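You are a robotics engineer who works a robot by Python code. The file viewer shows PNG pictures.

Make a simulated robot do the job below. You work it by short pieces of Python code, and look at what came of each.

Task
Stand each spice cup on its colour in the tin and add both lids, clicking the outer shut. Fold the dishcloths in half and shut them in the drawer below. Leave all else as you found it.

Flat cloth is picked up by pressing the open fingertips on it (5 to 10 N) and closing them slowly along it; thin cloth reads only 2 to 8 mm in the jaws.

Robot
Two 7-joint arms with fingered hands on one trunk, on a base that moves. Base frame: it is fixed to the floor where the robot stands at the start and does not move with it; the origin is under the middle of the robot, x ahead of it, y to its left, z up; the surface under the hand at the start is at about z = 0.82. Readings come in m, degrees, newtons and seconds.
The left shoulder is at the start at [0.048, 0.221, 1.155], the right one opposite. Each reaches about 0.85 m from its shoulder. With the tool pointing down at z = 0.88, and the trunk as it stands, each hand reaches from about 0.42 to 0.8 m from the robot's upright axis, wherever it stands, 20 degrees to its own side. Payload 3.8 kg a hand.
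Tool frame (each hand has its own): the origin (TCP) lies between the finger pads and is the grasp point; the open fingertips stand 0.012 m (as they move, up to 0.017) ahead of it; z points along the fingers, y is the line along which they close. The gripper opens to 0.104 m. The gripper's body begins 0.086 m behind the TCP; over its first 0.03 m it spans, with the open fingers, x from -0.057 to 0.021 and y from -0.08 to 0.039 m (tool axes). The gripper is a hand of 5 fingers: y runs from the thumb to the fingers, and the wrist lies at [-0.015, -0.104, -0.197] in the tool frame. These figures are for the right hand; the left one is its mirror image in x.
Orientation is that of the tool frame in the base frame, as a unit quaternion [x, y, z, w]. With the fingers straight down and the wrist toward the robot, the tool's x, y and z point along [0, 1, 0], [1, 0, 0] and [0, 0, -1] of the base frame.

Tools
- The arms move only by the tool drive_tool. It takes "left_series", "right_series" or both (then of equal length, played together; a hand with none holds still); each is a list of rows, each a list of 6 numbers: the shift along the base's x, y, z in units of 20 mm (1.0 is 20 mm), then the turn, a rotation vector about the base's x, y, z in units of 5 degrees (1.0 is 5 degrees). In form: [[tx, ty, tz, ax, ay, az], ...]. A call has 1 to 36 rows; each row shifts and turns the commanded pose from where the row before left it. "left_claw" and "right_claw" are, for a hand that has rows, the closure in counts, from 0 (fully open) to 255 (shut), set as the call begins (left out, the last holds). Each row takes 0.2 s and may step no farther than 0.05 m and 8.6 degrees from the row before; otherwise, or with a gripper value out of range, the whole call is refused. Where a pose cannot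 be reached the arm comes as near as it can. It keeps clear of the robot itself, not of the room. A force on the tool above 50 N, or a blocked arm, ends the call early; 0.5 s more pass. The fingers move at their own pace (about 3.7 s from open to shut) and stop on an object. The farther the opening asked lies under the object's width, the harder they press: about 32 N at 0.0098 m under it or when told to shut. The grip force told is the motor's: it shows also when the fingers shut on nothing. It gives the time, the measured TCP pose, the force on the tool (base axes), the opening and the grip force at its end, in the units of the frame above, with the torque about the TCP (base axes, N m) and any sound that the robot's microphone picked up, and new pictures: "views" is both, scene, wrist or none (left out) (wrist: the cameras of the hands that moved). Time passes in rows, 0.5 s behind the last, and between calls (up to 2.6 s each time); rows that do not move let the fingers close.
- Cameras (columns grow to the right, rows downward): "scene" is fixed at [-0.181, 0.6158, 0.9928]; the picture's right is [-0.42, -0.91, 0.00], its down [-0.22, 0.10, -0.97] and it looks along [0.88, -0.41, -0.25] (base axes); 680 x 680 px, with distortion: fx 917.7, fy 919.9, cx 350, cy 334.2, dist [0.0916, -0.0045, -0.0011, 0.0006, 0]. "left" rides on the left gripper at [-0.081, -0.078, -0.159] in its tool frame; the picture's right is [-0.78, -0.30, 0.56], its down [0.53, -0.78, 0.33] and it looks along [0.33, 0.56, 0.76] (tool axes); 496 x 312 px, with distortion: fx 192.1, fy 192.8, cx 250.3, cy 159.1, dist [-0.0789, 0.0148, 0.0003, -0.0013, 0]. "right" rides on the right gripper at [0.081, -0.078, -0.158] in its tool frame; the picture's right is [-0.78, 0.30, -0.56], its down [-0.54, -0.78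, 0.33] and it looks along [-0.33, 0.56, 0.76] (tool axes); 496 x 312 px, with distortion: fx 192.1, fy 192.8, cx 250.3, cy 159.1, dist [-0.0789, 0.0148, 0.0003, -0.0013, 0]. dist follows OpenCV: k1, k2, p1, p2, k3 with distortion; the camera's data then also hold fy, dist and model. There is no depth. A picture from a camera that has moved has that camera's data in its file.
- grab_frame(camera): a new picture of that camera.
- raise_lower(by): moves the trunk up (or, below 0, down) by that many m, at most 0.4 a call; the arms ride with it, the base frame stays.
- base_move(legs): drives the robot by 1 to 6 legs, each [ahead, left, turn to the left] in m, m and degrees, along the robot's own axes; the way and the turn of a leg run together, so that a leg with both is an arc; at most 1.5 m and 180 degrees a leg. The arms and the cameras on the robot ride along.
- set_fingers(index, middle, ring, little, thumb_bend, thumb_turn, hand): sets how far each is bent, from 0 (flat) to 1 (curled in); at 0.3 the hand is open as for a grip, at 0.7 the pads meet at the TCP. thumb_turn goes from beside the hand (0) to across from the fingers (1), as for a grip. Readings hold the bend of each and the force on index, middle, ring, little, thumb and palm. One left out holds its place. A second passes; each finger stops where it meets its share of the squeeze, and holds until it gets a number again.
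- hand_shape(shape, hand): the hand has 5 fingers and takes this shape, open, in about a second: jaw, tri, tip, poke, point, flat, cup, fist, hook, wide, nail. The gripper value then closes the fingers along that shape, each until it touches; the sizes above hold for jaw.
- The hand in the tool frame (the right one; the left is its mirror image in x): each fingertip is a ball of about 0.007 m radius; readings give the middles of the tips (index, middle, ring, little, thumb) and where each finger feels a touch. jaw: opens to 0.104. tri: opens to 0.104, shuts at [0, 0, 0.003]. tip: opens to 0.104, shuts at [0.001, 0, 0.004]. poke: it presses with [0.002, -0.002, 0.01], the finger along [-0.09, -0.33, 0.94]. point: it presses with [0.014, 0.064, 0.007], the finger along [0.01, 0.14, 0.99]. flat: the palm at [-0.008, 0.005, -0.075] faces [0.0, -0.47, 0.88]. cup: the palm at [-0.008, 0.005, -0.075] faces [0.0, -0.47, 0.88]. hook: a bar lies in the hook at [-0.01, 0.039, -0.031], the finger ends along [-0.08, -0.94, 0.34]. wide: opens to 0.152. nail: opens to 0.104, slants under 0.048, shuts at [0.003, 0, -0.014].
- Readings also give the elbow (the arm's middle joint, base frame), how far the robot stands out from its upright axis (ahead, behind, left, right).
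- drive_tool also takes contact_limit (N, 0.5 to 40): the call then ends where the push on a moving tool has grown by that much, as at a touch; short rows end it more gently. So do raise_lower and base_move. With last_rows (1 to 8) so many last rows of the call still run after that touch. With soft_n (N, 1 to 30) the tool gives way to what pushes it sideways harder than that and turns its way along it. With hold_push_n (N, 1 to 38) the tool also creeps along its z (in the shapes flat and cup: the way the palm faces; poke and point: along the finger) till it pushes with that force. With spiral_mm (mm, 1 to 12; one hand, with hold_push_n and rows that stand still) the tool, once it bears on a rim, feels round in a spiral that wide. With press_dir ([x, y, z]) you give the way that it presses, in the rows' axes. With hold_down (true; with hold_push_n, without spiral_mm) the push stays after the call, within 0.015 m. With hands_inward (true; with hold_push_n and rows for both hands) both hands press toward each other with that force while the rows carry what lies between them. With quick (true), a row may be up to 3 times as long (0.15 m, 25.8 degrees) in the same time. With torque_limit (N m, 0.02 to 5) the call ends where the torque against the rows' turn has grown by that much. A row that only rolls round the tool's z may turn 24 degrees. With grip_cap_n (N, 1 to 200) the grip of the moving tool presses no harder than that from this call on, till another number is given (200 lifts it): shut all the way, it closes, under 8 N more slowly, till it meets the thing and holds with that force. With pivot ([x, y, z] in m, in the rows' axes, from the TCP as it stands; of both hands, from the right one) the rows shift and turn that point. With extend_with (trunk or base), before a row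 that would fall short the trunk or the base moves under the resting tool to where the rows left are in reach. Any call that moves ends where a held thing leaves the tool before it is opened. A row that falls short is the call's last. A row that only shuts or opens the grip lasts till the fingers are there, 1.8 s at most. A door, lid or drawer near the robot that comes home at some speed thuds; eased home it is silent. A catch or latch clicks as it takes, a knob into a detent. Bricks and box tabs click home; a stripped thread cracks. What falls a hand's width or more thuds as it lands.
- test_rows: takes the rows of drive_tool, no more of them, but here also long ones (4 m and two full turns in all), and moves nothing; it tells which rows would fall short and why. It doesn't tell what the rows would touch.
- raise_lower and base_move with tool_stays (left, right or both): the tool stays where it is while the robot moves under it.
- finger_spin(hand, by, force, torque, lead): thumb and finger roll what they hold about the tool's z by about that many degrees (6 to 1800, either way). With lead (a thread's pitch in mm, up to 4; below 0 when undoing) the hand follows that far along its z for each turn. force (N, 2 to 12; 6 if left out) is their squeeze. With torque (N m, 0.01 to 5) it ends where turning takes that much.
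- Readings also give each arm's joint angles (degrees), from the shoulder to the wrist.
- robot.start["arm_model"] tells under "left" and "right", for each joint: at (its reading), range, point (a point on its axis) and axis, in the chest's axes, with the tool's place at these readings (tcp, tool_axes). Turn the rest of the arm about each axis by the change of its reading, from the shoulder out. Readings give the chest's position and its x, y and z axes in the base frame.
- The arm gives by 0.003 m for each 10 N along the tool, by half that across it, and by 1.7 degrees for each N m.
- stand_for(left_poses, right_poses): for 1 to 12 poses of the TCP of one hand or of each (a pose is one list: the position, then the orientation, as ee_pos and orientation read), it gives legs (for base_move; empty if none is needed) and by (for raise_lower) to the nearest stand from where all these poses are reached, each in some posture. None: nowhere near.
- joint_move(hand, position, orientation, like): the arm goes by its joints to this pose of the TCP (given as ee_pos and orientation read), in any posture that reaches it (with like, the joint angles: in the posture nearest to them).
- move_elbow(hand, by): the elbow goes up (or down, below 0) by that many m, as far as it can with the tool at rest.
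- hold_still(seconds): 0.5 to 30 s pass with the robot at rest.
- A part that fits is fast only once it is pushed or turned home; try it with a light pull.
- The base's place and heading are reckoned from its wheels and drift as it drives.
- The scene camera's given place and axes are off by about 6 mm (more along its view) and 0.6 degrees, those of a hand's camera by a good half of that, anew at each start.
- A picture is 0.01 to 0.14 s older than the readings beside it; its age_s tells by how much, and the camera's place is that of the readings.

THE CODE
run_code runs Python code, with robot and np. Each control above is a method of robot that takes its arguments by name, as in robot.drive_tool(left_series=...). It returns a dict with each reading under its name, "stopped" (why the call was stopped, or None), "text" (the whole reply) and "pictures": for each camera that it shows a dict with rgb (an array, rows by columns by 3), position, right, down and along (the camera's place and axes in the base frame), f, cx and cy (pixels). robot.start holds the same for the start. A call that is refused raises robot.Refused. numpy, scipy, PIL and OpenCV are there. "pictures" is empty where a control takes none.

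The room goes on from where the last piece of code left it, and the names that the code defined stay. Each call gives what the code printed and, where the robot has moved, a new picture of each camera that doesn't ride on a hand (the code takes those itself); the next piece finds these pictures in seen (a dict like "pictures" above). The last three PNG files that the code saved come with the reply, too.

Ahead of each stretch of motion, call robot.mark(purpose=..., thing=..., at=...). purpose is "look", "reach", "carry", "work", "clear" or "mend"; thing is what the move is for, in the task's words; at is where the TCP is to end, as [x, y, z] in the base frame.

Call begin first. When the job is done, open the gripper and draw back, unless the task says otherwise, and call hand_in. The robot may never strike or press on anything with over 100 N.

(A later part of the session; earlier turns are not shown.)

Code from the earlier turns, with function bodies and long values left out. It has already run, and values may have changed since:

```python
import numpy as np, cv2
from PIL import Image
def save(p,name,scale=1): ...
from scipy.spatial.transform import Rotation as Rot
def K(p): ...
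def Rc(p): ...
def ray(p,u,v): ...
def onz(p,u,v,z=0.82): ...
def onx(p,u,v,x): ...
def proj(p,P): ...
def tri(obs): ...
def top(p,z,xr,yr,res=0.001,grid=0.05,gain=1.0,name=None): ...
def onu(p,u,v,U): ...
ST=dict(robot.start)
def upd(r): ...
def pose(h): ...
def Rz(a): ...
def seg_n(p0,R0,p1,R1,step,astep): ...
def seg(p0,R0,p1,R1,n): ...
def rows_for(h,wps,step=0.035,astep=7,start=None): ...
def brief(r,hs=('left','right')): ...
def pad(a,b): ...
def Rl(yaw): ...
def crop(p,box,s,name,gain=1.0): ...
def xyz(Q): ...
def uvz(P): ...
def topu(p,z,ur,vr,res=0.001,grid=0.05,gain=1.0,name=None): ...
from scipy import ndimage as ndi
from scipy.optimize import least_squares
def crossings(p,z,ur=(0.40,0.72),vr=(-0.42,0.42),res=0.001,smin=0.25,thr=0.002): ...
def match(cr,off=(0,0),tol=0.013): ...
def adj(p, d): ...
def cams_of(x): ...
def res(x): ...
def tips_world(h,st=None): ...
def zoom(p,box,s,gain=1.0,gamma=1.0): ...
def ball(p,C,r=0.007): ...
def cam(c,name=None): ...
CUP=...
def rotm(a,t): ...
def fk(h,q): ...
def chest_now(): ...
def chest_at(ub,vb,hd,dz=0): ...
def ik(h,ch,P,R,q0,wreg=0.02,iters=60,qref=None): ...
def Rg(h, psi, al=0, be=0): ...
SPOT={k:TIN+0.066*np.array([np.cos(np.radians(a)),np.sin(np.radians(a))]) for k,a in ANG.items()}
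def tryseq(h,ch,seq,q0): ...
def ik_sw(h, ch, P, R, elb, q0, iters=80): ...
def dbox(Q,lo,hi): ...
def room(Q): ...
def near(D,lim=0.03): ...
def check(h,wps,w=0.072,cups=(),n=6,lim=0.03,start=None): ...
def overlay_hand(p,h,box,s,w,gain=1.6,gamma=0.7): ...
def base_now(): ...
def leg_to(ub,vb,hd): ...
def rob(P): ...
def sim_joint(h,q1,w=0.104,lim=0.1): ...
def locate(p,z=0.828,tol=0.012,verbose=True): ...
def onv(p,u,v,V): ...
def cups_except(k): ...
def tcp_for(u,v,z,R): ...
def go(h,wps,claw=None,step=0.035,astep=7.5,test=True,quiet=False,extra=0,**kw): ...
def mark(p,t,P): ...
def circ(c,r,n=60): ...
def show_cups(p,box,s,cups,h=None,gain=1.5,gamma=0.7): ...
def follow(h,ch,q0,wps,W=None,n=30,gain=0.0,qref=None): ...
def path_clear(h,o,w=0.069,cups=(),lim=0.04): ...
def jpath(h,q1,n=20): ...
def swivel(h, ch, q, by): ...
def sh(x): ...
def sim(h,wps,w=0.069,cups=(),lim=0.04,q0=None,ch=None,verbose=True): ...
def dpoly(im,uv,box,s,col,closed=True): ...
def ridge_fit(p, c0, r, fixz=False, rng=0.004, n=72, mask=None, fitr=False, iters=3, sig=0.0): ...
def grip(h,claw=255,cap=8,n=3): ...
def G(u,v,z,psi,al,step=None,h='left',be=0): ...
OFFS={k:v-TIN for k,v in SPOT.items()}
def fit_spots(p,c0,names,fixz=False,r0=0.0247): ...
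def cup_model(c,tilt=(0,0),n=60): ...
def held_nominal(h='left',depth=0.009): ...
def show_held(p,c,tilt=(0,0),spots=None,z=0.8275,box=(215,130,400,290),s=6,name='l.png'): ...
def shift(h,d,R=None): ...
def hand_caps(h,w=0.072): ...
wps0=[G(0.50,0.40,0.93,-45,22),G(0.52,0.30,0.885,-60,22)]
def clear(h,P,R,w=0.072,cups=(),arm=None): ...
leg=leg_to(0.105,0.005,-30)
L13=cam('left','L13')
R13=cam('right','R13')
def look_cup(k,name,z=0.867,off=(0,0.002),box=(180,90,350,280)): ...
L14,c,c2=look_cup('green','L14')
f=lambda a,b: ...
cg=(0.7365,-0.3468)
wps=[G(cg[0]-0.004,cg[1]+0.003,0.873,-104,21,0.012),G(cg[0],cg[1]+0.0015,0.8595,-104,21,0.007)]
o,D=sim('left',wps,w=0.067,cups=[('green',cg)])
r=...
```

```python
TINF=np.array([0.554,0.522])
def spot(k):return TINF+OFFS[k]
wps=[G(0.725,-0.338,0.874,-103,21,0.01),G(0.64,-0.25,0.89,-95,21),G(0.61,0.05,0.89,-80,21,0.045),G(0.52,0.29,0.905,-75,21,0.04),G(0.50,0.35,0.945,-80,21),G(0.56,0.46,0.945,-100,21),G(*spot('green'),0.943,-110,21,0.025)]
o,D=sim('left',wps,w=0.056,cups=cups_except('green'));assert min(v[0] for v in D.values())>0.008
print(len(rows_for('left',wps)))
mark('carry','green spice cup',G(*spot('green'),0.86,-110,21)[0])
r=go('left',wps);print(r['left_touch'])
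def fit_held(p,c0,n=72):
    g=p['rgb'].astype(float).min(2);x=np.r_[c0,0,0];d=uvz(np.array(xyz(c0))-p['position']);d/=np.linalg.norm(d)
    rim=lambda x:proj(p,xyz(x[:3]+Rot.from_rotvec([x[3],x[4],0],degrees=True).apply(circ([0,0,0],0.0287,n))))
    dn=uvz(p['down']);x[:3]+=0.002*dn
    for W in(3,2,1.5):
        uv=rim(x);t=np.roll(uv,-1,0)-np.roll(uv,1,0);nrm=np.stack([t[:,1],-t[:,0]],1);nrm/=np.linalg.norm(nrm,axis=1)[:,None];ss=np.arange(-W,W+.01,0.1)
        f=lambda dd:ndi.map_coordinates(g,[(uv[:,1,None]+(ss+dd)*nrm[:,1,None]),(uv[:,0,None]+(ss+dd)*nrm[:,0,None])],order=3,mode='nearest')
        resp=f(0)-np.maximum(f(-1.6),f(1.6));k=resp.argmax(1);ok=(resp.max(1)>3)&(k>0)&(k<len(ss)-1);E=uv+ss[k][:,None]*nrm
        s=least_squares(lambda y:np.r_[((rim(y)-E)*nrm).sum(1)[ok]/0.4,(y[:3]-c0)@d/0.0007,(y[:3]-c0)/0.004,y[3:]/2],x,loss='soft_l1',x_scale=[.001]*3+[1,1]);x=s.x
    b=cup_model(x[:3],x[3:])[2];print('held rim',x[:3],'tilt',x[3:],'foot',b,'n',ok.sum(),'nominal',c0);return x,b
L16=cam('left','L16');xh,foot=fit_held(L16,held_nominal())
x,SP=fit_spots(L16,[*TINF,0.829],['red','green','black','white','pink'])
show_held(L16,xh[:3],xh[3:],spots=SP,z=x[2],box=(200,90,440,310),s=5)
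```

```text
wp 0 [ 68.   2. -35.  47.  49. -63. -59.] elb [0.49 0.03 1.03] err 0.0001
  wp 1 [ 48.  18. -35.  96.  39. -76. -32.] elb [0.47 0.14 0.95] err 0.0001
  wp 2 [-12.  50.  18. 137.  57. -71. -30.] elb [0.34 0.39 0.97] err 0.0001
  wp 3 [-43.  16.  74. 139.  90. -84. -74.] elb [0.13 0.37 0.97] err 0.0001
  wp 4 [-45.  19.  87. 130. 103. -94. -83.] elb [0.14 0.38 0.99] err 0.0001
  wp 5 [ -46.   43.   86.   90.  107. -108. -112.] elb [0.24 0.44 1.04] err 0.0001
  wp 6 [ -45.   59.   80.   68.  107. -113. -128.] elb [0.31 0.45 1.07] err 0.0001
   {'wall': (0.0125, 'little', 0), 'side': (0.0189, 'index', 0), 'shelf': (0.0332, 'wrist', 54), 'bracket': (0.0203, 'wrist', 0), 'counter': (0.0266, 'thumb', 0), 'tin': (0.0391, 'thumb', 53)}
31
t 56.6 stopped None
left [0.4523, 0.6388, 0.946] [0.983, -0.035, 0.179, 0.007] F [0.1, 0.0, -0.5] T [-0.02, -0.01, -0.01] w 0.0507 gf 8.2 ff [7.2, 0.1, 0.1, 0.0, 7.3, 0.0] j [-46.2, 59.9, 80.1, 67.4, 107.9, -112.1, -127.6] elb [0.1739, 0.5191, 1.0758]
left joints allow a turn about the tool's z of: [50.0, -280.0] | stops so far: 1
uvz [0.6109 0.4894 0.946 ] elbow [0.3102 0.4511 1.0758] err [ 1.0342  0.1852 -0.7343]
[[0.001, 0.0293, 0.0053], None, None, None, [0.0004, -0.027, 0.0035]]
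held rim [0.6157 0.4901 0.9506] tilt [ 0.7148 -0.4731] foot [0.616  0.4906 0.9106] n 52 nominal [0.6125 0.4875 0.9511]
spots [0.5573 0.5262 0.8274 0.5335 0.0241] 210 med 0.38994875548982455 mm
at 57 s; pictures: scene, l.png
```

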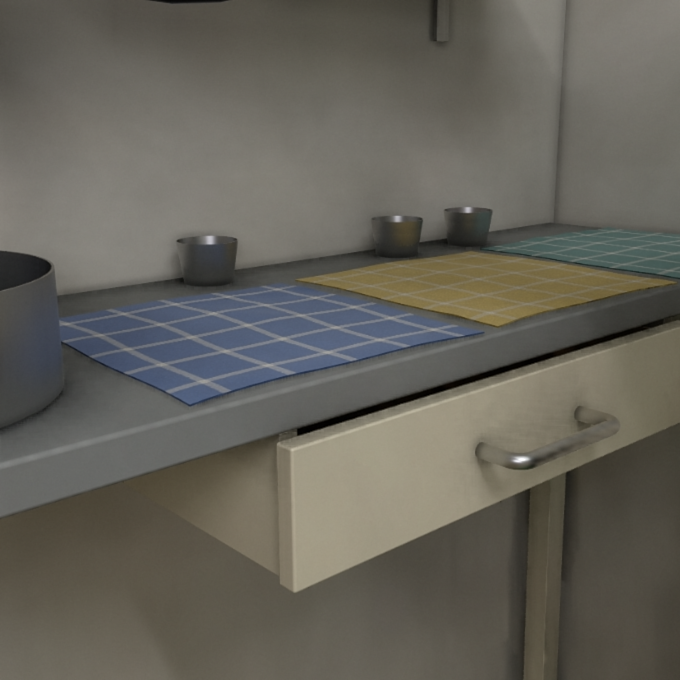

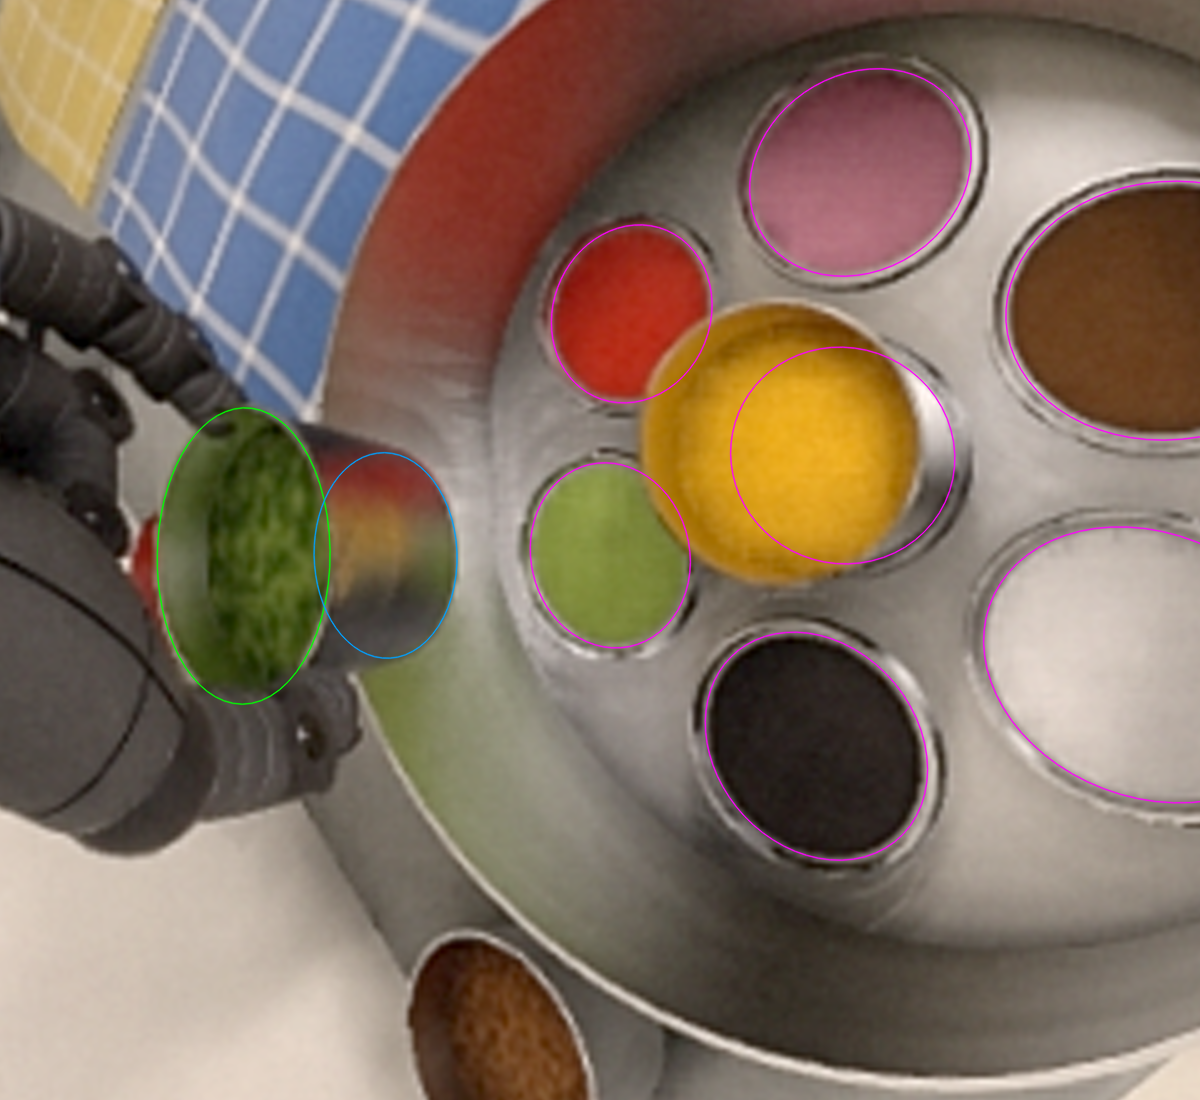

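```python
def lower(k,foot,tgt,zf,above=0.011,names=(),name=None):
    d=np.array(tgt)-foot[:2];dz=zf+above-foot[2]
    wps=[shift('left',[d[0],d[1],dz*0.25])+(0.022,),shift('left',[d[0],d[1],dz])+(0.016,)]
    r=go('left',wps)
    p=cam('left',name);xh,ft=fit_held(p,held_nominal())
    x,SP=fit_spots(p,[*(np.array(tgt)-OFFS[k]),zf],names,fixz=True) if names else (None,{q:np.array(tgt)-OFFS[k]+OFFS[q] for q in OFFS})
    print('left to go',SP[k]-ft[:2],ft[2]-zf)
    show_held(p,xh[:3],xh[3:],spots=SP,z=zf,box=(190,90,420,310),s=5);return ft,SP,p
def touch(d,gap):
    w1=shift('left',[d[0],d[1],-(gap-0.004)]);w2=shift('left',[d[0],d[1],-(gap+0.005)]);z0=ST['left_ee_pos'][2]
    r=go('left',[w1+(0.0036,),w2+(0.0015,)],contact_limit=1.5,test=False);print('went down',z0-r['left_ee_pos'][2],'of',gap,r.get('left_touch'));return r
foot,SP,L17=lower('green',foot,SP['green'],0.8277,names=['red','black','pink'],name='L17')
```

```text
t 58.1 stopped None
left [0.4497, 0.6413, 0.8738] [0.983, -0.036, 0.181, 0.005] F [-0.1, 0.1, -0.4] T [-0.01, -0.02, 0.01] w 0.0507 gf 7.5 ff [7.2, 0.0, 0.0, 0.0, 7.2, 0.0] j [-43.6, 57.7, 68.9, 64.5, 107.2, -104.8, -135.6] elb [0.17, 0.514, 1.0609]
left joints allow a turn about the tool's z of: [50.0, -280.0] | stops so far: 1
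uvz [0.609  0.4925 0.8738] elbow [0.3051 0.4472 1.0609] err [-0.547  -0.1483 -0.3042]
held rim [0.6151 0.4917 0.877 ] tilt [ 0.1591 -0.4616] foot [0.6154 0.4918 0.837 ] n 54 nominal [0.611  0.4905 0.8795]
spots [0.5574 0.5257 0.8277 0.4069 0.024 ] 110 med 0.2593033017492946 mm
left to go [-0.0006  0.0013] 0.009269380780306702
at 58 s; pictures: scene, l.png
```

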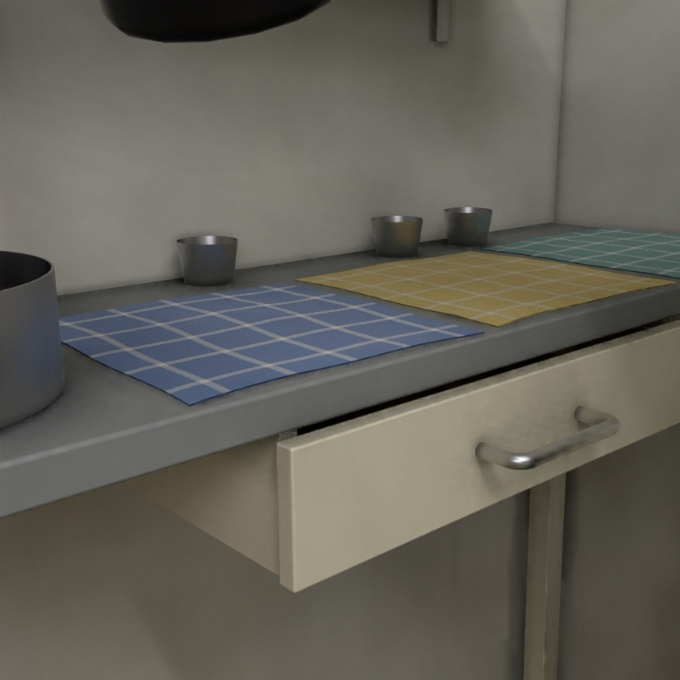

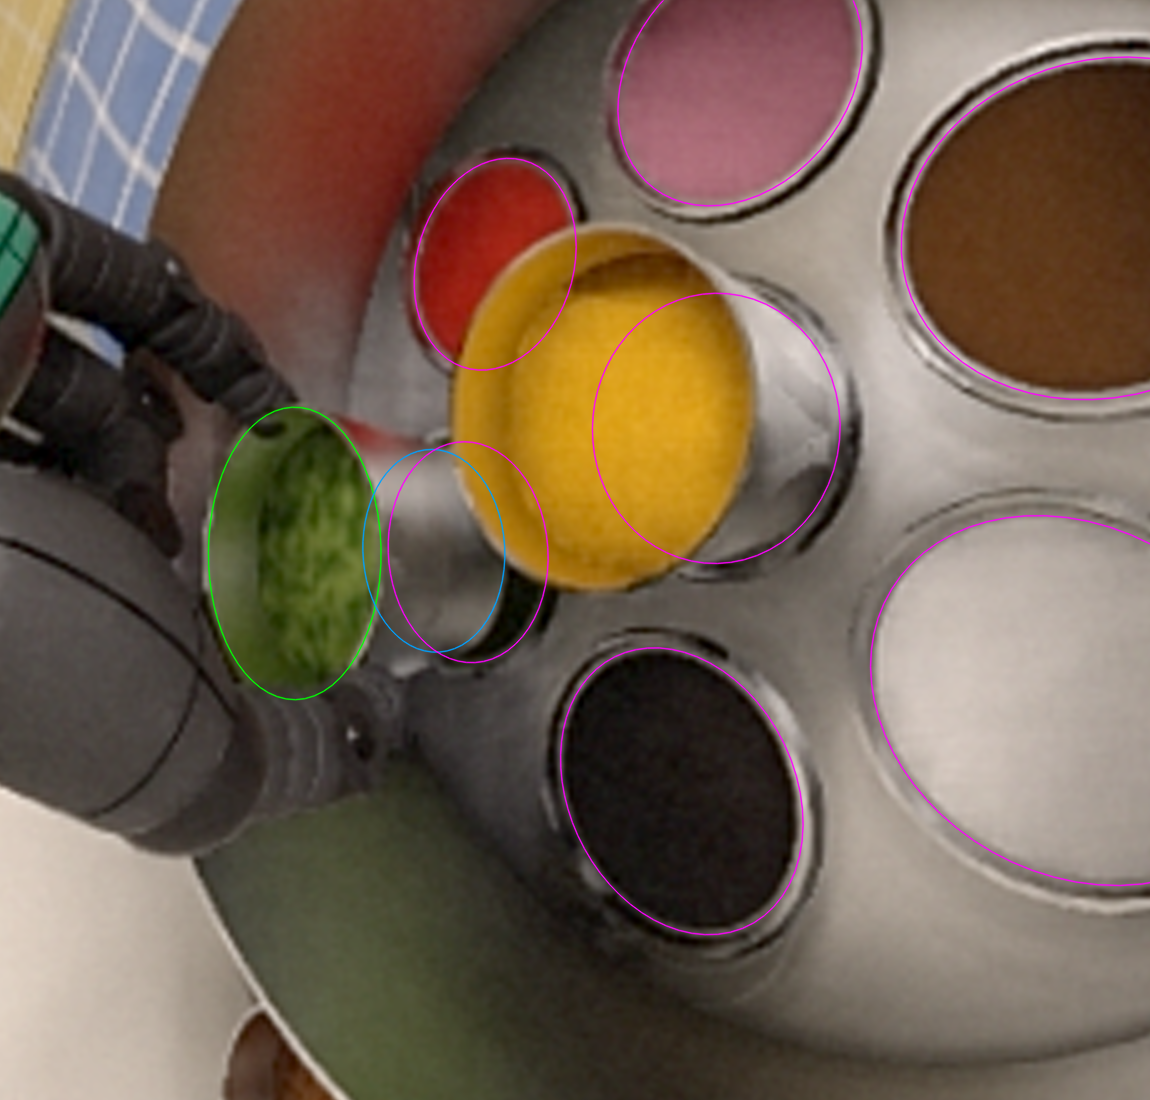

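```python
r=touch((0.0,0.0015),0.0102)
L18=cam('left','L18');xh,ft=fit_held(L18,held_nominal());show_held(L18,xh[:3],xh[3:],spots=SP,z=0.8277,box=(215,150,345,260),s=8)
```

```text
t 60.0 stopped stopped in row 7 (left hand): the force on the tool changed by as much as was asked; the commanded pose now lies on the row's line, as far along as the tool got
left [0.4496, 0.6431, 0.8637] [0.983, -0.036, 0.181, 0.004] F [0.2, -0.1, 0.5] T [-0.01, 0.01, -0.01] w 0.0508 gf 7.7 ff [7.2, 0.0, 0.0, 0.0, 7.2, 0.1] j [-42.7, 57.8, 67.1, 63.1, 106.9, -104.0, -137.0] elb [0.172, 0.513, 1.059]
left joints allow a turn about the tool's z of: [40.0, -290.0] | stops so far: 1 | stopped in row 7 (left hand): the force on the tool changed by as much as was asked; the commanded pose now lies on the row's line, as far along as the tool got
uvz [0.6094 0.4943 0.8637] elbow [0.3067 0.4457 1.059 ] err [0.3135 0.3581 5.1   ]
went down 0.010099999999999998 of 0.0102 [[0.0017, 0.0289, 0.0048], None, None, None, [0.0008, -0.0273, 0.0041]]
held rim [0.6145 0.4935 0.8674] tilt [2.1181 1.2328] foot [0.6136 0.495  0.8274] n 53 nominal [0.6118 0.4926 0.869 ]
at 60 s; pictures: scene, l.png
```

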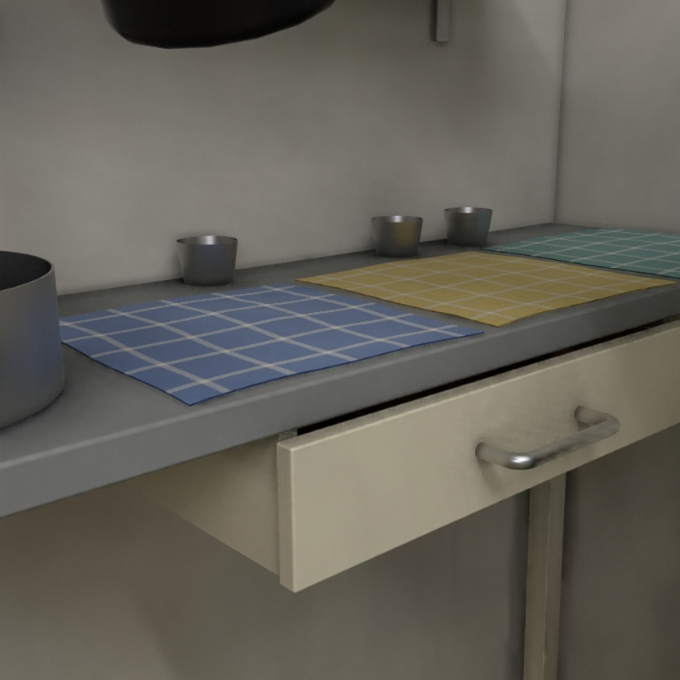

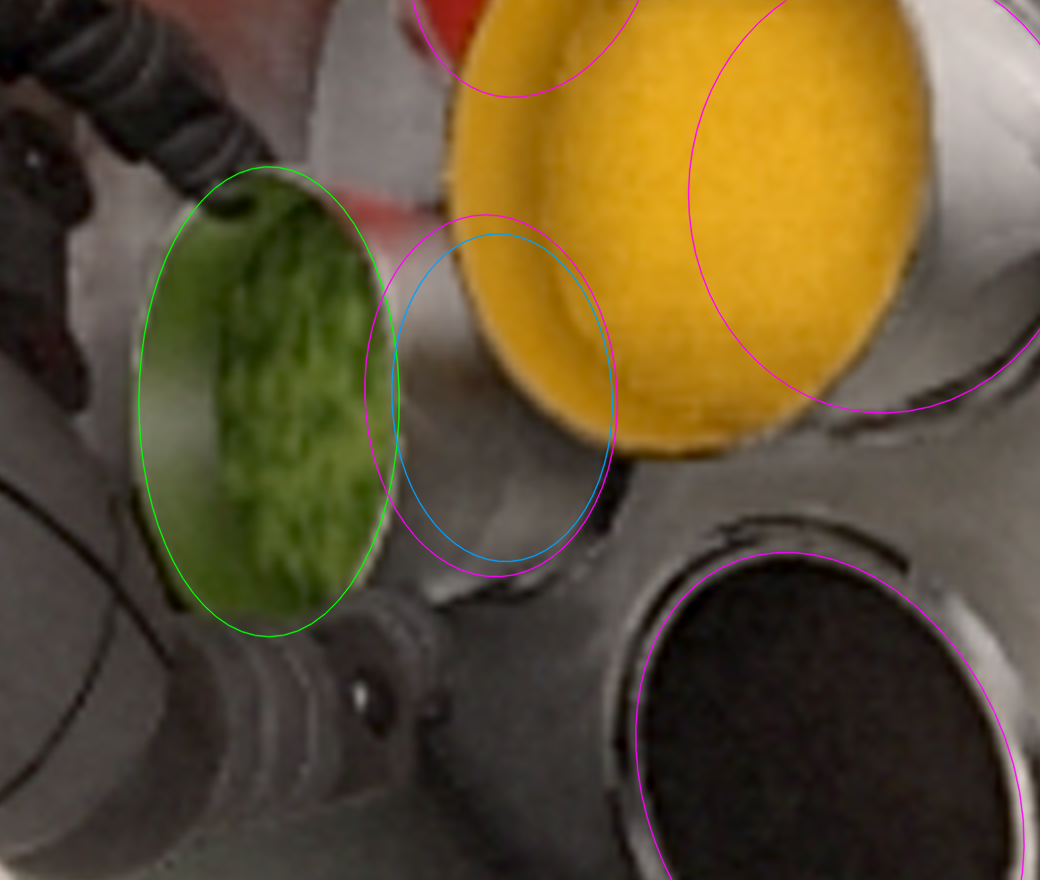

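```python
def release_up(k,claw=98):
    mark('clear',k+' spice cup',shift('left',[0,0,0.075])[0])
    r=upd(robot.drive_tool(left_series=[[0.]*6],left_claw=claw));print('w',r['left_grip_width'],r['left_finger forces'],r['left_wrist_force'])
    P,R=pose('left');up=uvz(R.apply([0,0,-1.]));up=up/up[2]*[0.35,0.35,1]
    r=go('left',[shift('left',up*0.024)+(0.012,),shift('left',up*0.075)+(0.028,)])
    CUP[k]=(*SPOT[k],0.869)
def show_tin(p,c0,placed,box=(170,60,450,310),s=4,zf=0.8277,free=()):
    im=zoom(p,box,s,1.4,0.8)
    if free: x,SP=fit_spots(p,[*c0,zf],free,fixz=True)
    else: SP={q:np.array(c0)+OFFS[q] for q in OFFS}
    for k in placed:
        c,n,e,E=ridge_fit(p,[*SP[k],zf+0.04],0.0287,fixz=True);print(k,'off',((c[:2]-SP[k])*1000).round(1),n,round(e,2))
        dpoly(im,proj(p,xyz(circ([*SP[k],zf+0.04],0.0287))),box,s,(0,255,0))
    Image.fromarray(im).save('c.png')
release_up('green')
L19=cam('left','L19');show_tin(L19,(0.5574,0.526),['yellow','green'],free=['red','black','pink','white','brown'])
wps=[G(0.55,0.44,0.945,-95,21),G(0.51,0.34,0.935,-80,20),G(0.56,0.25,0.895,-82,20),G(0.67,0.20,0.888,-95,20),G(0.715,0.190,0.884,-98,20,0.025)]
o,D=sim('left',wps,cups=list(CUP.items()))
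```

```text
w 0.0668 [0.1, 0.0, 0.1, 0.0, 0.1, 0.0] [0.1, 0.0, -0.2]
t 63.0 stopped None
left [0.4385, 0.6435, 0.9392] [0.983, -0.036, 0.182, 0.004] F [0.0, 0.2, 0.0] T [-0.04, -0.01, 0.0] w 0.0668 gf 0.1 ff [0.1, 0.1, 0.0, 0.0, 0.0, 0.0] j [-45.4, 57.9, 80.4, 67.9, 106.0, -112.9, -129.3] elb [0.166, 0.5158, 1.0699]
left joints allow a turn about the tool's z of: [50.0, -280.0] | stops so far: 1
uvz [0.5989 0.4977 0.9392] elbow [0.3017 0.4501 1.0699] err [-1.0157 -0.3868  0.7   ]
spots [0.5573 0.5262 0.8277 0.5083 0.024 ] 197 med 0.20309937812178736 mm
yellow off [-2.2  2. ] 46 0.21
green off [-0.7  1.3] 57 0.31
  wp 0 [ -46.   38.   86.   99.  107. -105. -105.] elb [0.21 0.43 1.02] err 0.0001
  wp 1 [-45.  20.  84. 130. 101. -92. -81.] elb [0.14 0.39 0.99] err 0.0000
  wp 2 [-42.  28.  64. 134.  88. -80. -71.] elb [0.18 0.4  0.98] err 0.0000
  wp 3 [-27.  54.  45. 112.  94. -74. -77.] elb [0.32 0.42 1.01] err 0.0000
  wp 4 [-18.  64.  33. 101.  99. -71. -82.] elb [0.37 0.42 1.04] err 0.0001
   {'wall': (0.0293, 'little', 49), 'shelf': (0.0282, 'wrist', 14), 'tin': (0.0331, 'thumb', 15), 'black': (0.0144, 'index', 49)}
at 63 s; pictures: scene, c.png
```

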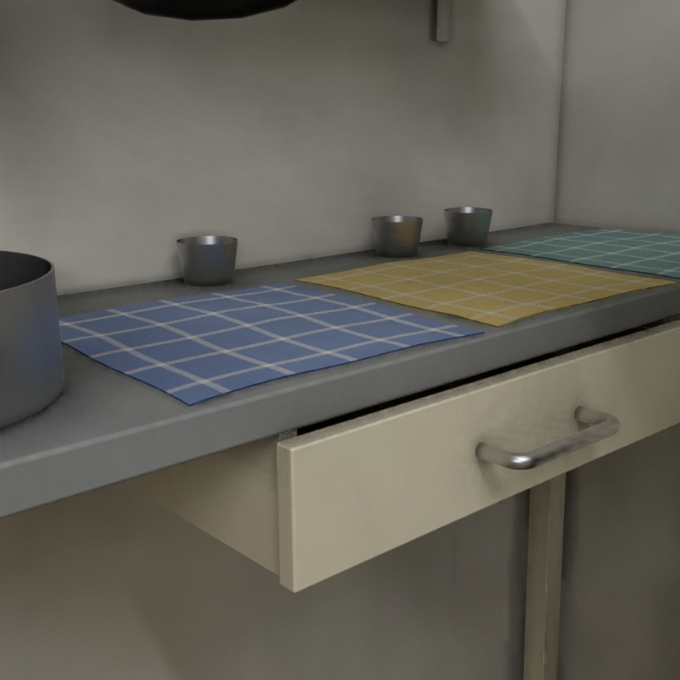

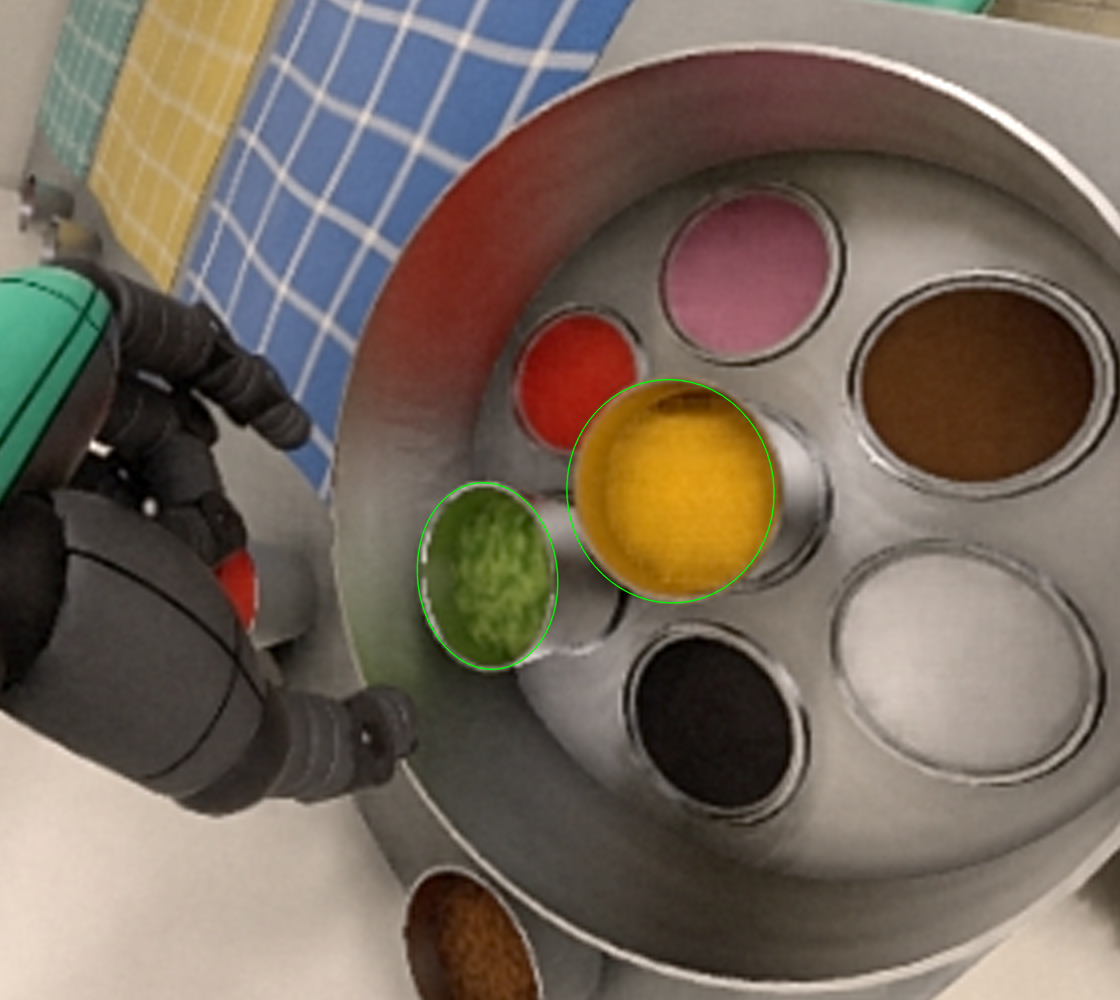

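```python
mark('reach','black spice cup',G(*CUP['black'],0.859,-98,20)[0])
r=go('left',wps,claw=88)
L20,c,c2=look_cup('black','L20',off=(0.002,0.003))
```

```text
t 66.9 stopped None
left [0.6343, 0.3792, 0.887] [0.982, 0.072, 0.172, -0.009] F [0.3, 0.2, -0.3] T [-0.05, 0.02, -0.02] w 0.0691 gf 0.0 ff [0.0, 0.0, 0.0, 0.0, 0.1, 0.0] j [-20.1, 65.4, 33.9, 100.7, 100.8, -69.3, -81.8] elb [0.24, 0.5079, 1.0462]
left joints allow a turn about the tool's z of: [130.0, -330.0] | stops so far: 1
uvz [0.7142 0.1897 0.887 ] elbow [0.3707 0.4221 1.0462] err [ 0.7238 -0.33   -0.7588]
22 centre [0.6146 0.1003 0.8283] offset [ 0.0021  0.0044 -0.003   0.0091] rms px 0.14824728805432422
fixz [0.7336 0.1868 0.867  0.0286] 65 0.20271296131872113
fixr [0.7321 0.1878 0.8686 0.0283] 65 0.20305306118577995
at 67 s; pictures: scene, l.png
```

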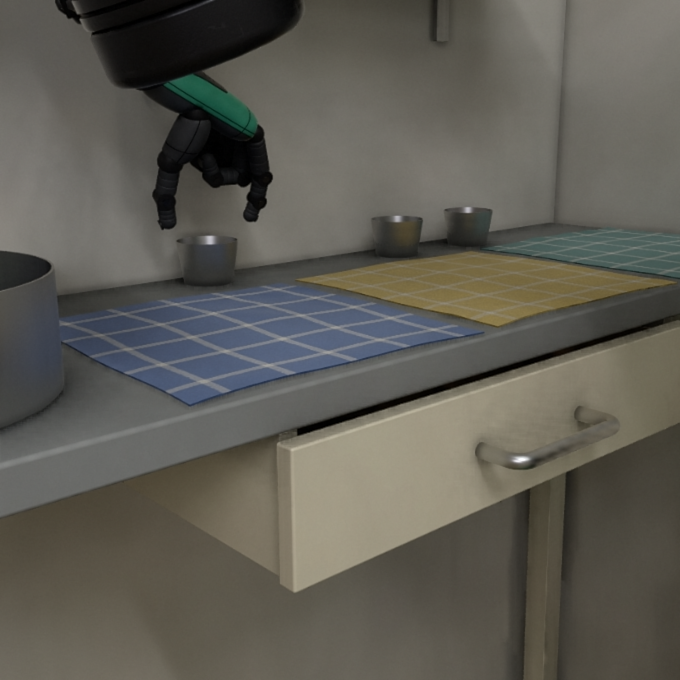

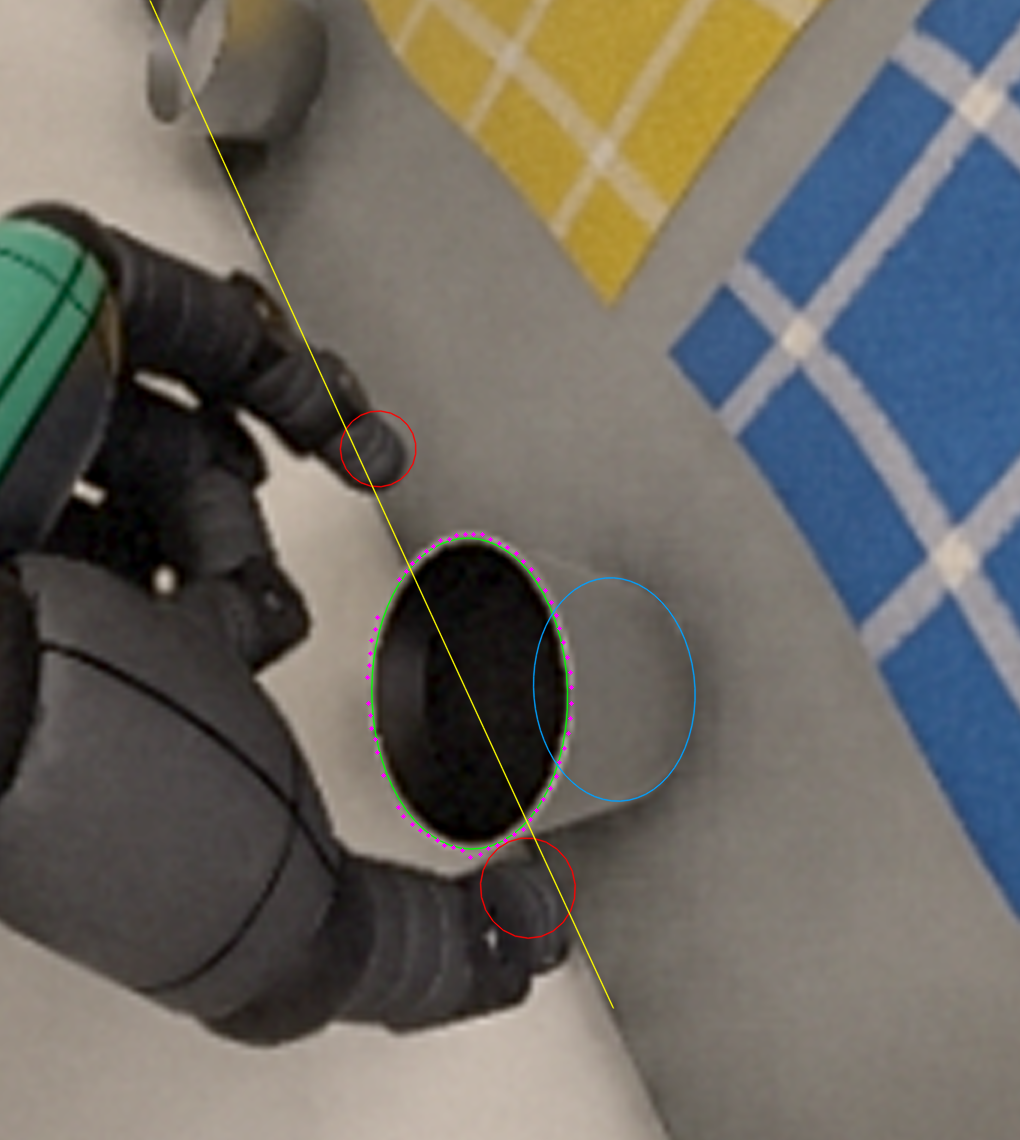

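```python
def pick(k,c,psi,al,z=0.858,back=(-0.004,0.0)):
    wps=[G(c[0]+back[0],c[1]+back[1],z+0.014,psi,al,0.012),G(c[0],c[1],z,psi,al,0.007)]
    o,D=sim('left',wps,w=0.069,cups=[(k,c)]+cups_except(k),lim=0.02)
    r=go('left',wps,contact_limit=3)
    assert r['stopped'] is None
    r=grip('left',150,8,n=2);T=r['left_touch'];assert T[0] and T[4] and 0.047<r['left_grip_width']<0.056
    return r
for psi in(-60,-52,-45,-38):
    print(psi,near(clear('left',*G(*SPOT['black'],0.860,psi,20),0.065,cups_except('black')),0.02))
pick('black',(0.733,0.185),-98,20)
TINF=np.array([0.5565,0.525])
wps=[G(0.722,0.186,0.873,-97,20,0.01),G(0.64,0.22,0.885,-85,20),G(0.54,0.31,0.915,-65,20),G(0.52,0.36,0.945,-60,20),G(0.57,0.49,0.945,-52,20),G(*spot('black'),0.943,-50,20,0.025)]
o,D=sim('left',wps,w=0.056,cups=cups_except('black'));assert min(v[0] for v in D.values())>0.008
mark('carry','black spice cup',G(*spot('black'),0.86,-50,20)[0])
r=go('left',wps);print(r['left_touch'])
L21=cam('left','L21');xh,foot=fit_held(L21,held_nominal())
x,SP=fit_spots(L21,[*TINF,0.828],['red','brown','white','pink'])
show_held(L21,xh[:3],xh[3:],spots=SP,z=x[2],box=(200,90,440,310),s=5)
```

```text
-60 {'tin': (0.0171, 'thumb'), 'green': (-0.005, 'index')}
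-52 {'tin': (0.013, 'index'), 'green': (-0.0004, 'index')}
-45 {'tin': (0.0093, 'index'), 'green': (0.0043, 'index')}
-38 {'tin': (0.0049, 'index'), 'green': (0.0094, 'index')}
  wp 0 [-17.  69.  27.  97. 103. -66. -84.] elb [0.38 0.42 1.05] err 0.0000
  wp 1 [-15.  69.  24.  95. 103. -64. -85.] elb [0.39 0.42 1.05] err 0.0000
   {'wall': (0.0112, 'little', 19), 'black': (0.0056, 'thumb', 12)}
t 68.6 stopped None
left [0.6524, 0.3799, 0.8618] [0.982, 0.067, 0.176, -0.012] F [0.0, 0.0, 0.1] T [0.0, 0.0, 0.01] w 0.0691 gf 0.1 ff [0.0, 0.0, 0.0, 0.0, 0.1, 0.1] j [-15.5, 69.1, 23.9, 95.3, 103.5, -64.0, -86.0] elb [0.2569, 0.509, 1.056]
left joints allow a turn about the tool's z of: [120.0, -320.0] | stops so far: 1
uvz [0.7318 0.1854 0.8618] elbow [0.3872 0.4185 1.056 ] err [0.1429 0.2148 0.0412]
t 69.9 stopped None
left [0.6524, 0.38, 0.862] [0.982, 0.067, 0.176, -0.012] F [0.1, -0.1, 0.0] T [0.0, 0.01, 0.0] w 0.0504 gf 7.3 ff [6.6, 0.0, 0.1, 0.0, 6.5, 0.0] j [-15.5, 69.0, 24.0, 95.3, 103.4, -64.0, -86.0] elb [0.2561, 0.5091, 1.0559]
left joints allow a turn about the tool's z of: [120.0, -320.0] | stops so far: 1
{'left_fingertips': [[0.0003, 0.0329, 0.0044], [0.0095, -0.004, -0.0538], [0.0253, -0.0074, -0.0605], [0.0364, -0.0073, -0.0671], [-0.0001, -0.0326, 0.0033]], 'left_touch': [[0.0018, 0.0293, 0.0044], None, None, None, [0.0019, -0.027, 0.0044]]}
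  wp 0 [-19.  67.  30.  99. 101. -66. -82.] elb [0.38 0.42 1.05] err 0.0001
  wp 1 [-36.  47.  53. 121.  88. -71. -68.] elb [0.27 0.43 1.01] err 0.0001
  wp 2 [-47.  20.  75. 137.  88. -78. -64.] elb [0.14 0.39 0.99] err 0.0001
  wp 3 [-48.  18.  86. 134.  94. -83. -65.] elb [0.12 0.38 1.  ] err 0.0001
  wp 4 [-48.  31.  89. 106.  93. -83. -72.] elb [0.18 0.42 1.02] err 0.0001
  wp 5 [-47.  43.  88.  85.  93. -82. -79.] elb [0.23 0.44 1.04] err 0.0001
   {'wall': (0.0127, 'little', 0), 'shelf': (0.0269, 'wrist', 24), 'counter': (0.0261, 'thumb', 0), 'tin': (0.039, 'thumb', 42)}
t 74.2 stopped None
left [0.4346, 0.7048, 0.9471] [0.871, 0.459, 0.152, -0.081] F [0.2, -0.3, -0.6] T [0.03, 0.01, 0.02] w 0.0502 gf 7.8 ff [6.7, 0.1, 0.1, 0.1, 6.7, 0.0] j [-46.0, 43.4, 88.4, 85.3, 92.4, -83.3, -79.6] elb [0.1051, 0.4888, 1.0379]
left joints allow a turn about the tool's z of: [100.0, -310.0] | stops so far: 1
uvz [0.612  0.5577 0.9471] elbow [0.2358 0.4409 1.0379] err [-0.715   0.4032  0.3412]
[[0.0004, 0.0283, 0.0051], None, None, None, [0.0016, -0.0276, 0.0045]]
held rim [0.6137 0.5621 0.9511] tilt [ 0.2876 -1.1298] foot [0.6145 0.5623 0.9111] n 58 nominal [0.6142 0.5591 0.9519]
spots [0.5544 0.5236 0.8277 0.5095 0.024 ] 174 med 0.17167074547988145 mm
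at 74 s; pictures: scene, l.png
```

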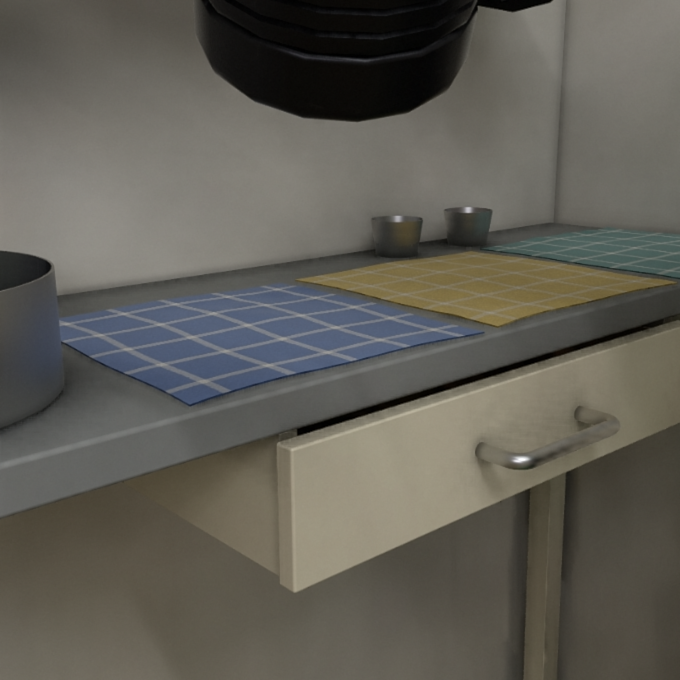

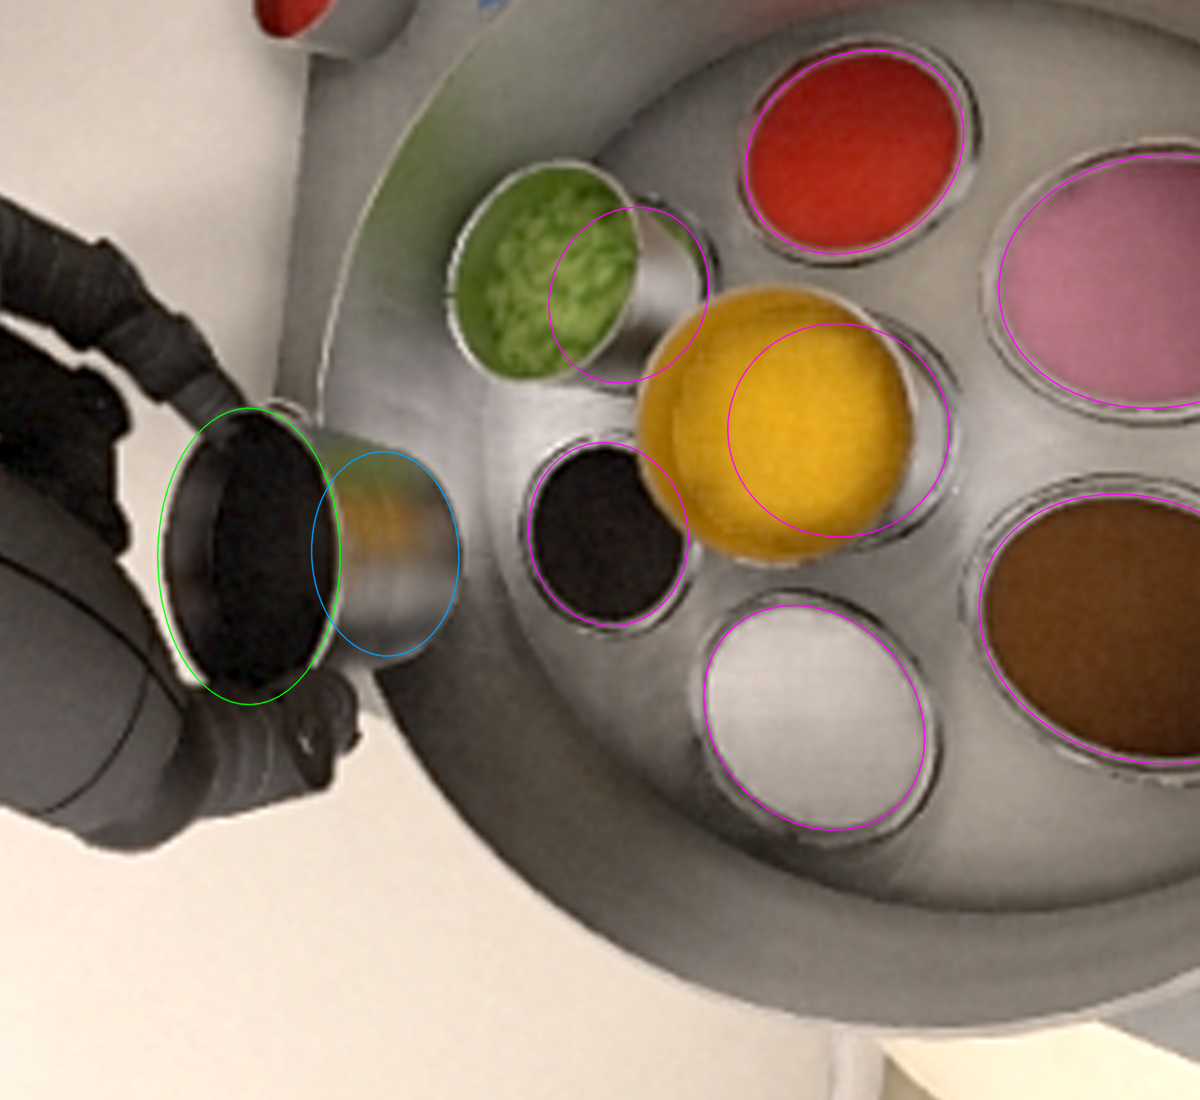

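```python
def lower(k,foot,tgt,zf,above=0.011,names=(),name=None,dpsi=0):
    d=np.array(tgt)-foot[:2];dz=zf+above-foot[2];P,R=pose('left');R1=Rz(dpsi)*R
    F=xyz(foot);P1=F+Rz(dpsi).apply(P-F)
    wps=[(P1+xyz([d[0],d[1],dz*0.25]),R1,0.022),(P1+xyz([d[0],d[1],dz]),R1,0.016)]
    r=go('left',wps)
    p=cam('left',name);xh,ft=fit_held(p,held_nominal())
    x,SP=fit_spots(p,[*(np.array(tgt)-OFFS[k]),zf],names,fixz=True) if names else (None,{q:np.array(tgt)-OFFS[k]+OFFS[q] for q in OFFS})
    print('left to go',SP[k]-ft[:2],ft[2]-zf)
    show_held(p,xh[:3],xh[3:],spots=SP,z=zf,box=(190,90,420,310),s=5);return ft,SP,p
foot,SP,L22=lower('black',foot,SP['black'],0.8277,names=['red','white','brown'],name='L22',dpsi=6)
```

```text
t 75.7 stopped None
left [0.4334, 0.698, 0.874] [0.844, 0.508, 0.147, -0.091] F [0.2, -0.2, -0.5] T [0.01, 0.02, 0.02] w 0.0502 gf 8.2 ff [6.7, 0.0, 0.0, 0.1, 6.7, 0.0] j [-43.4, 36.7, 79.1, 88.9, 87.6, -72.5, -76.9] elb [0.089, 0.468, 1.0111]
left joints allow a turn about the tool's z of: [120.0, -300.0] | stops so far: 1
uvz [0.609  0.5515 0.874 ] elbow [0.2146 0.4253 1.0111] err [-0.0368 -0.8155 -0.709 ]
held rim [0.6093 0.5563 0.8776] tilt [-0.5027  0.9503] foot [0.6087 0.556  0.8376] n 40 nominal [0.6112 0.554  0.8796]
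spots [0.5542 0.5224 0.8277 0.4317 0.024 ] 131 med 0.18330154884781646 mm
left to go [ 0.0025 -0.0001] 0.009877026409151002
at 76 s; pictures: scene, l.png
```

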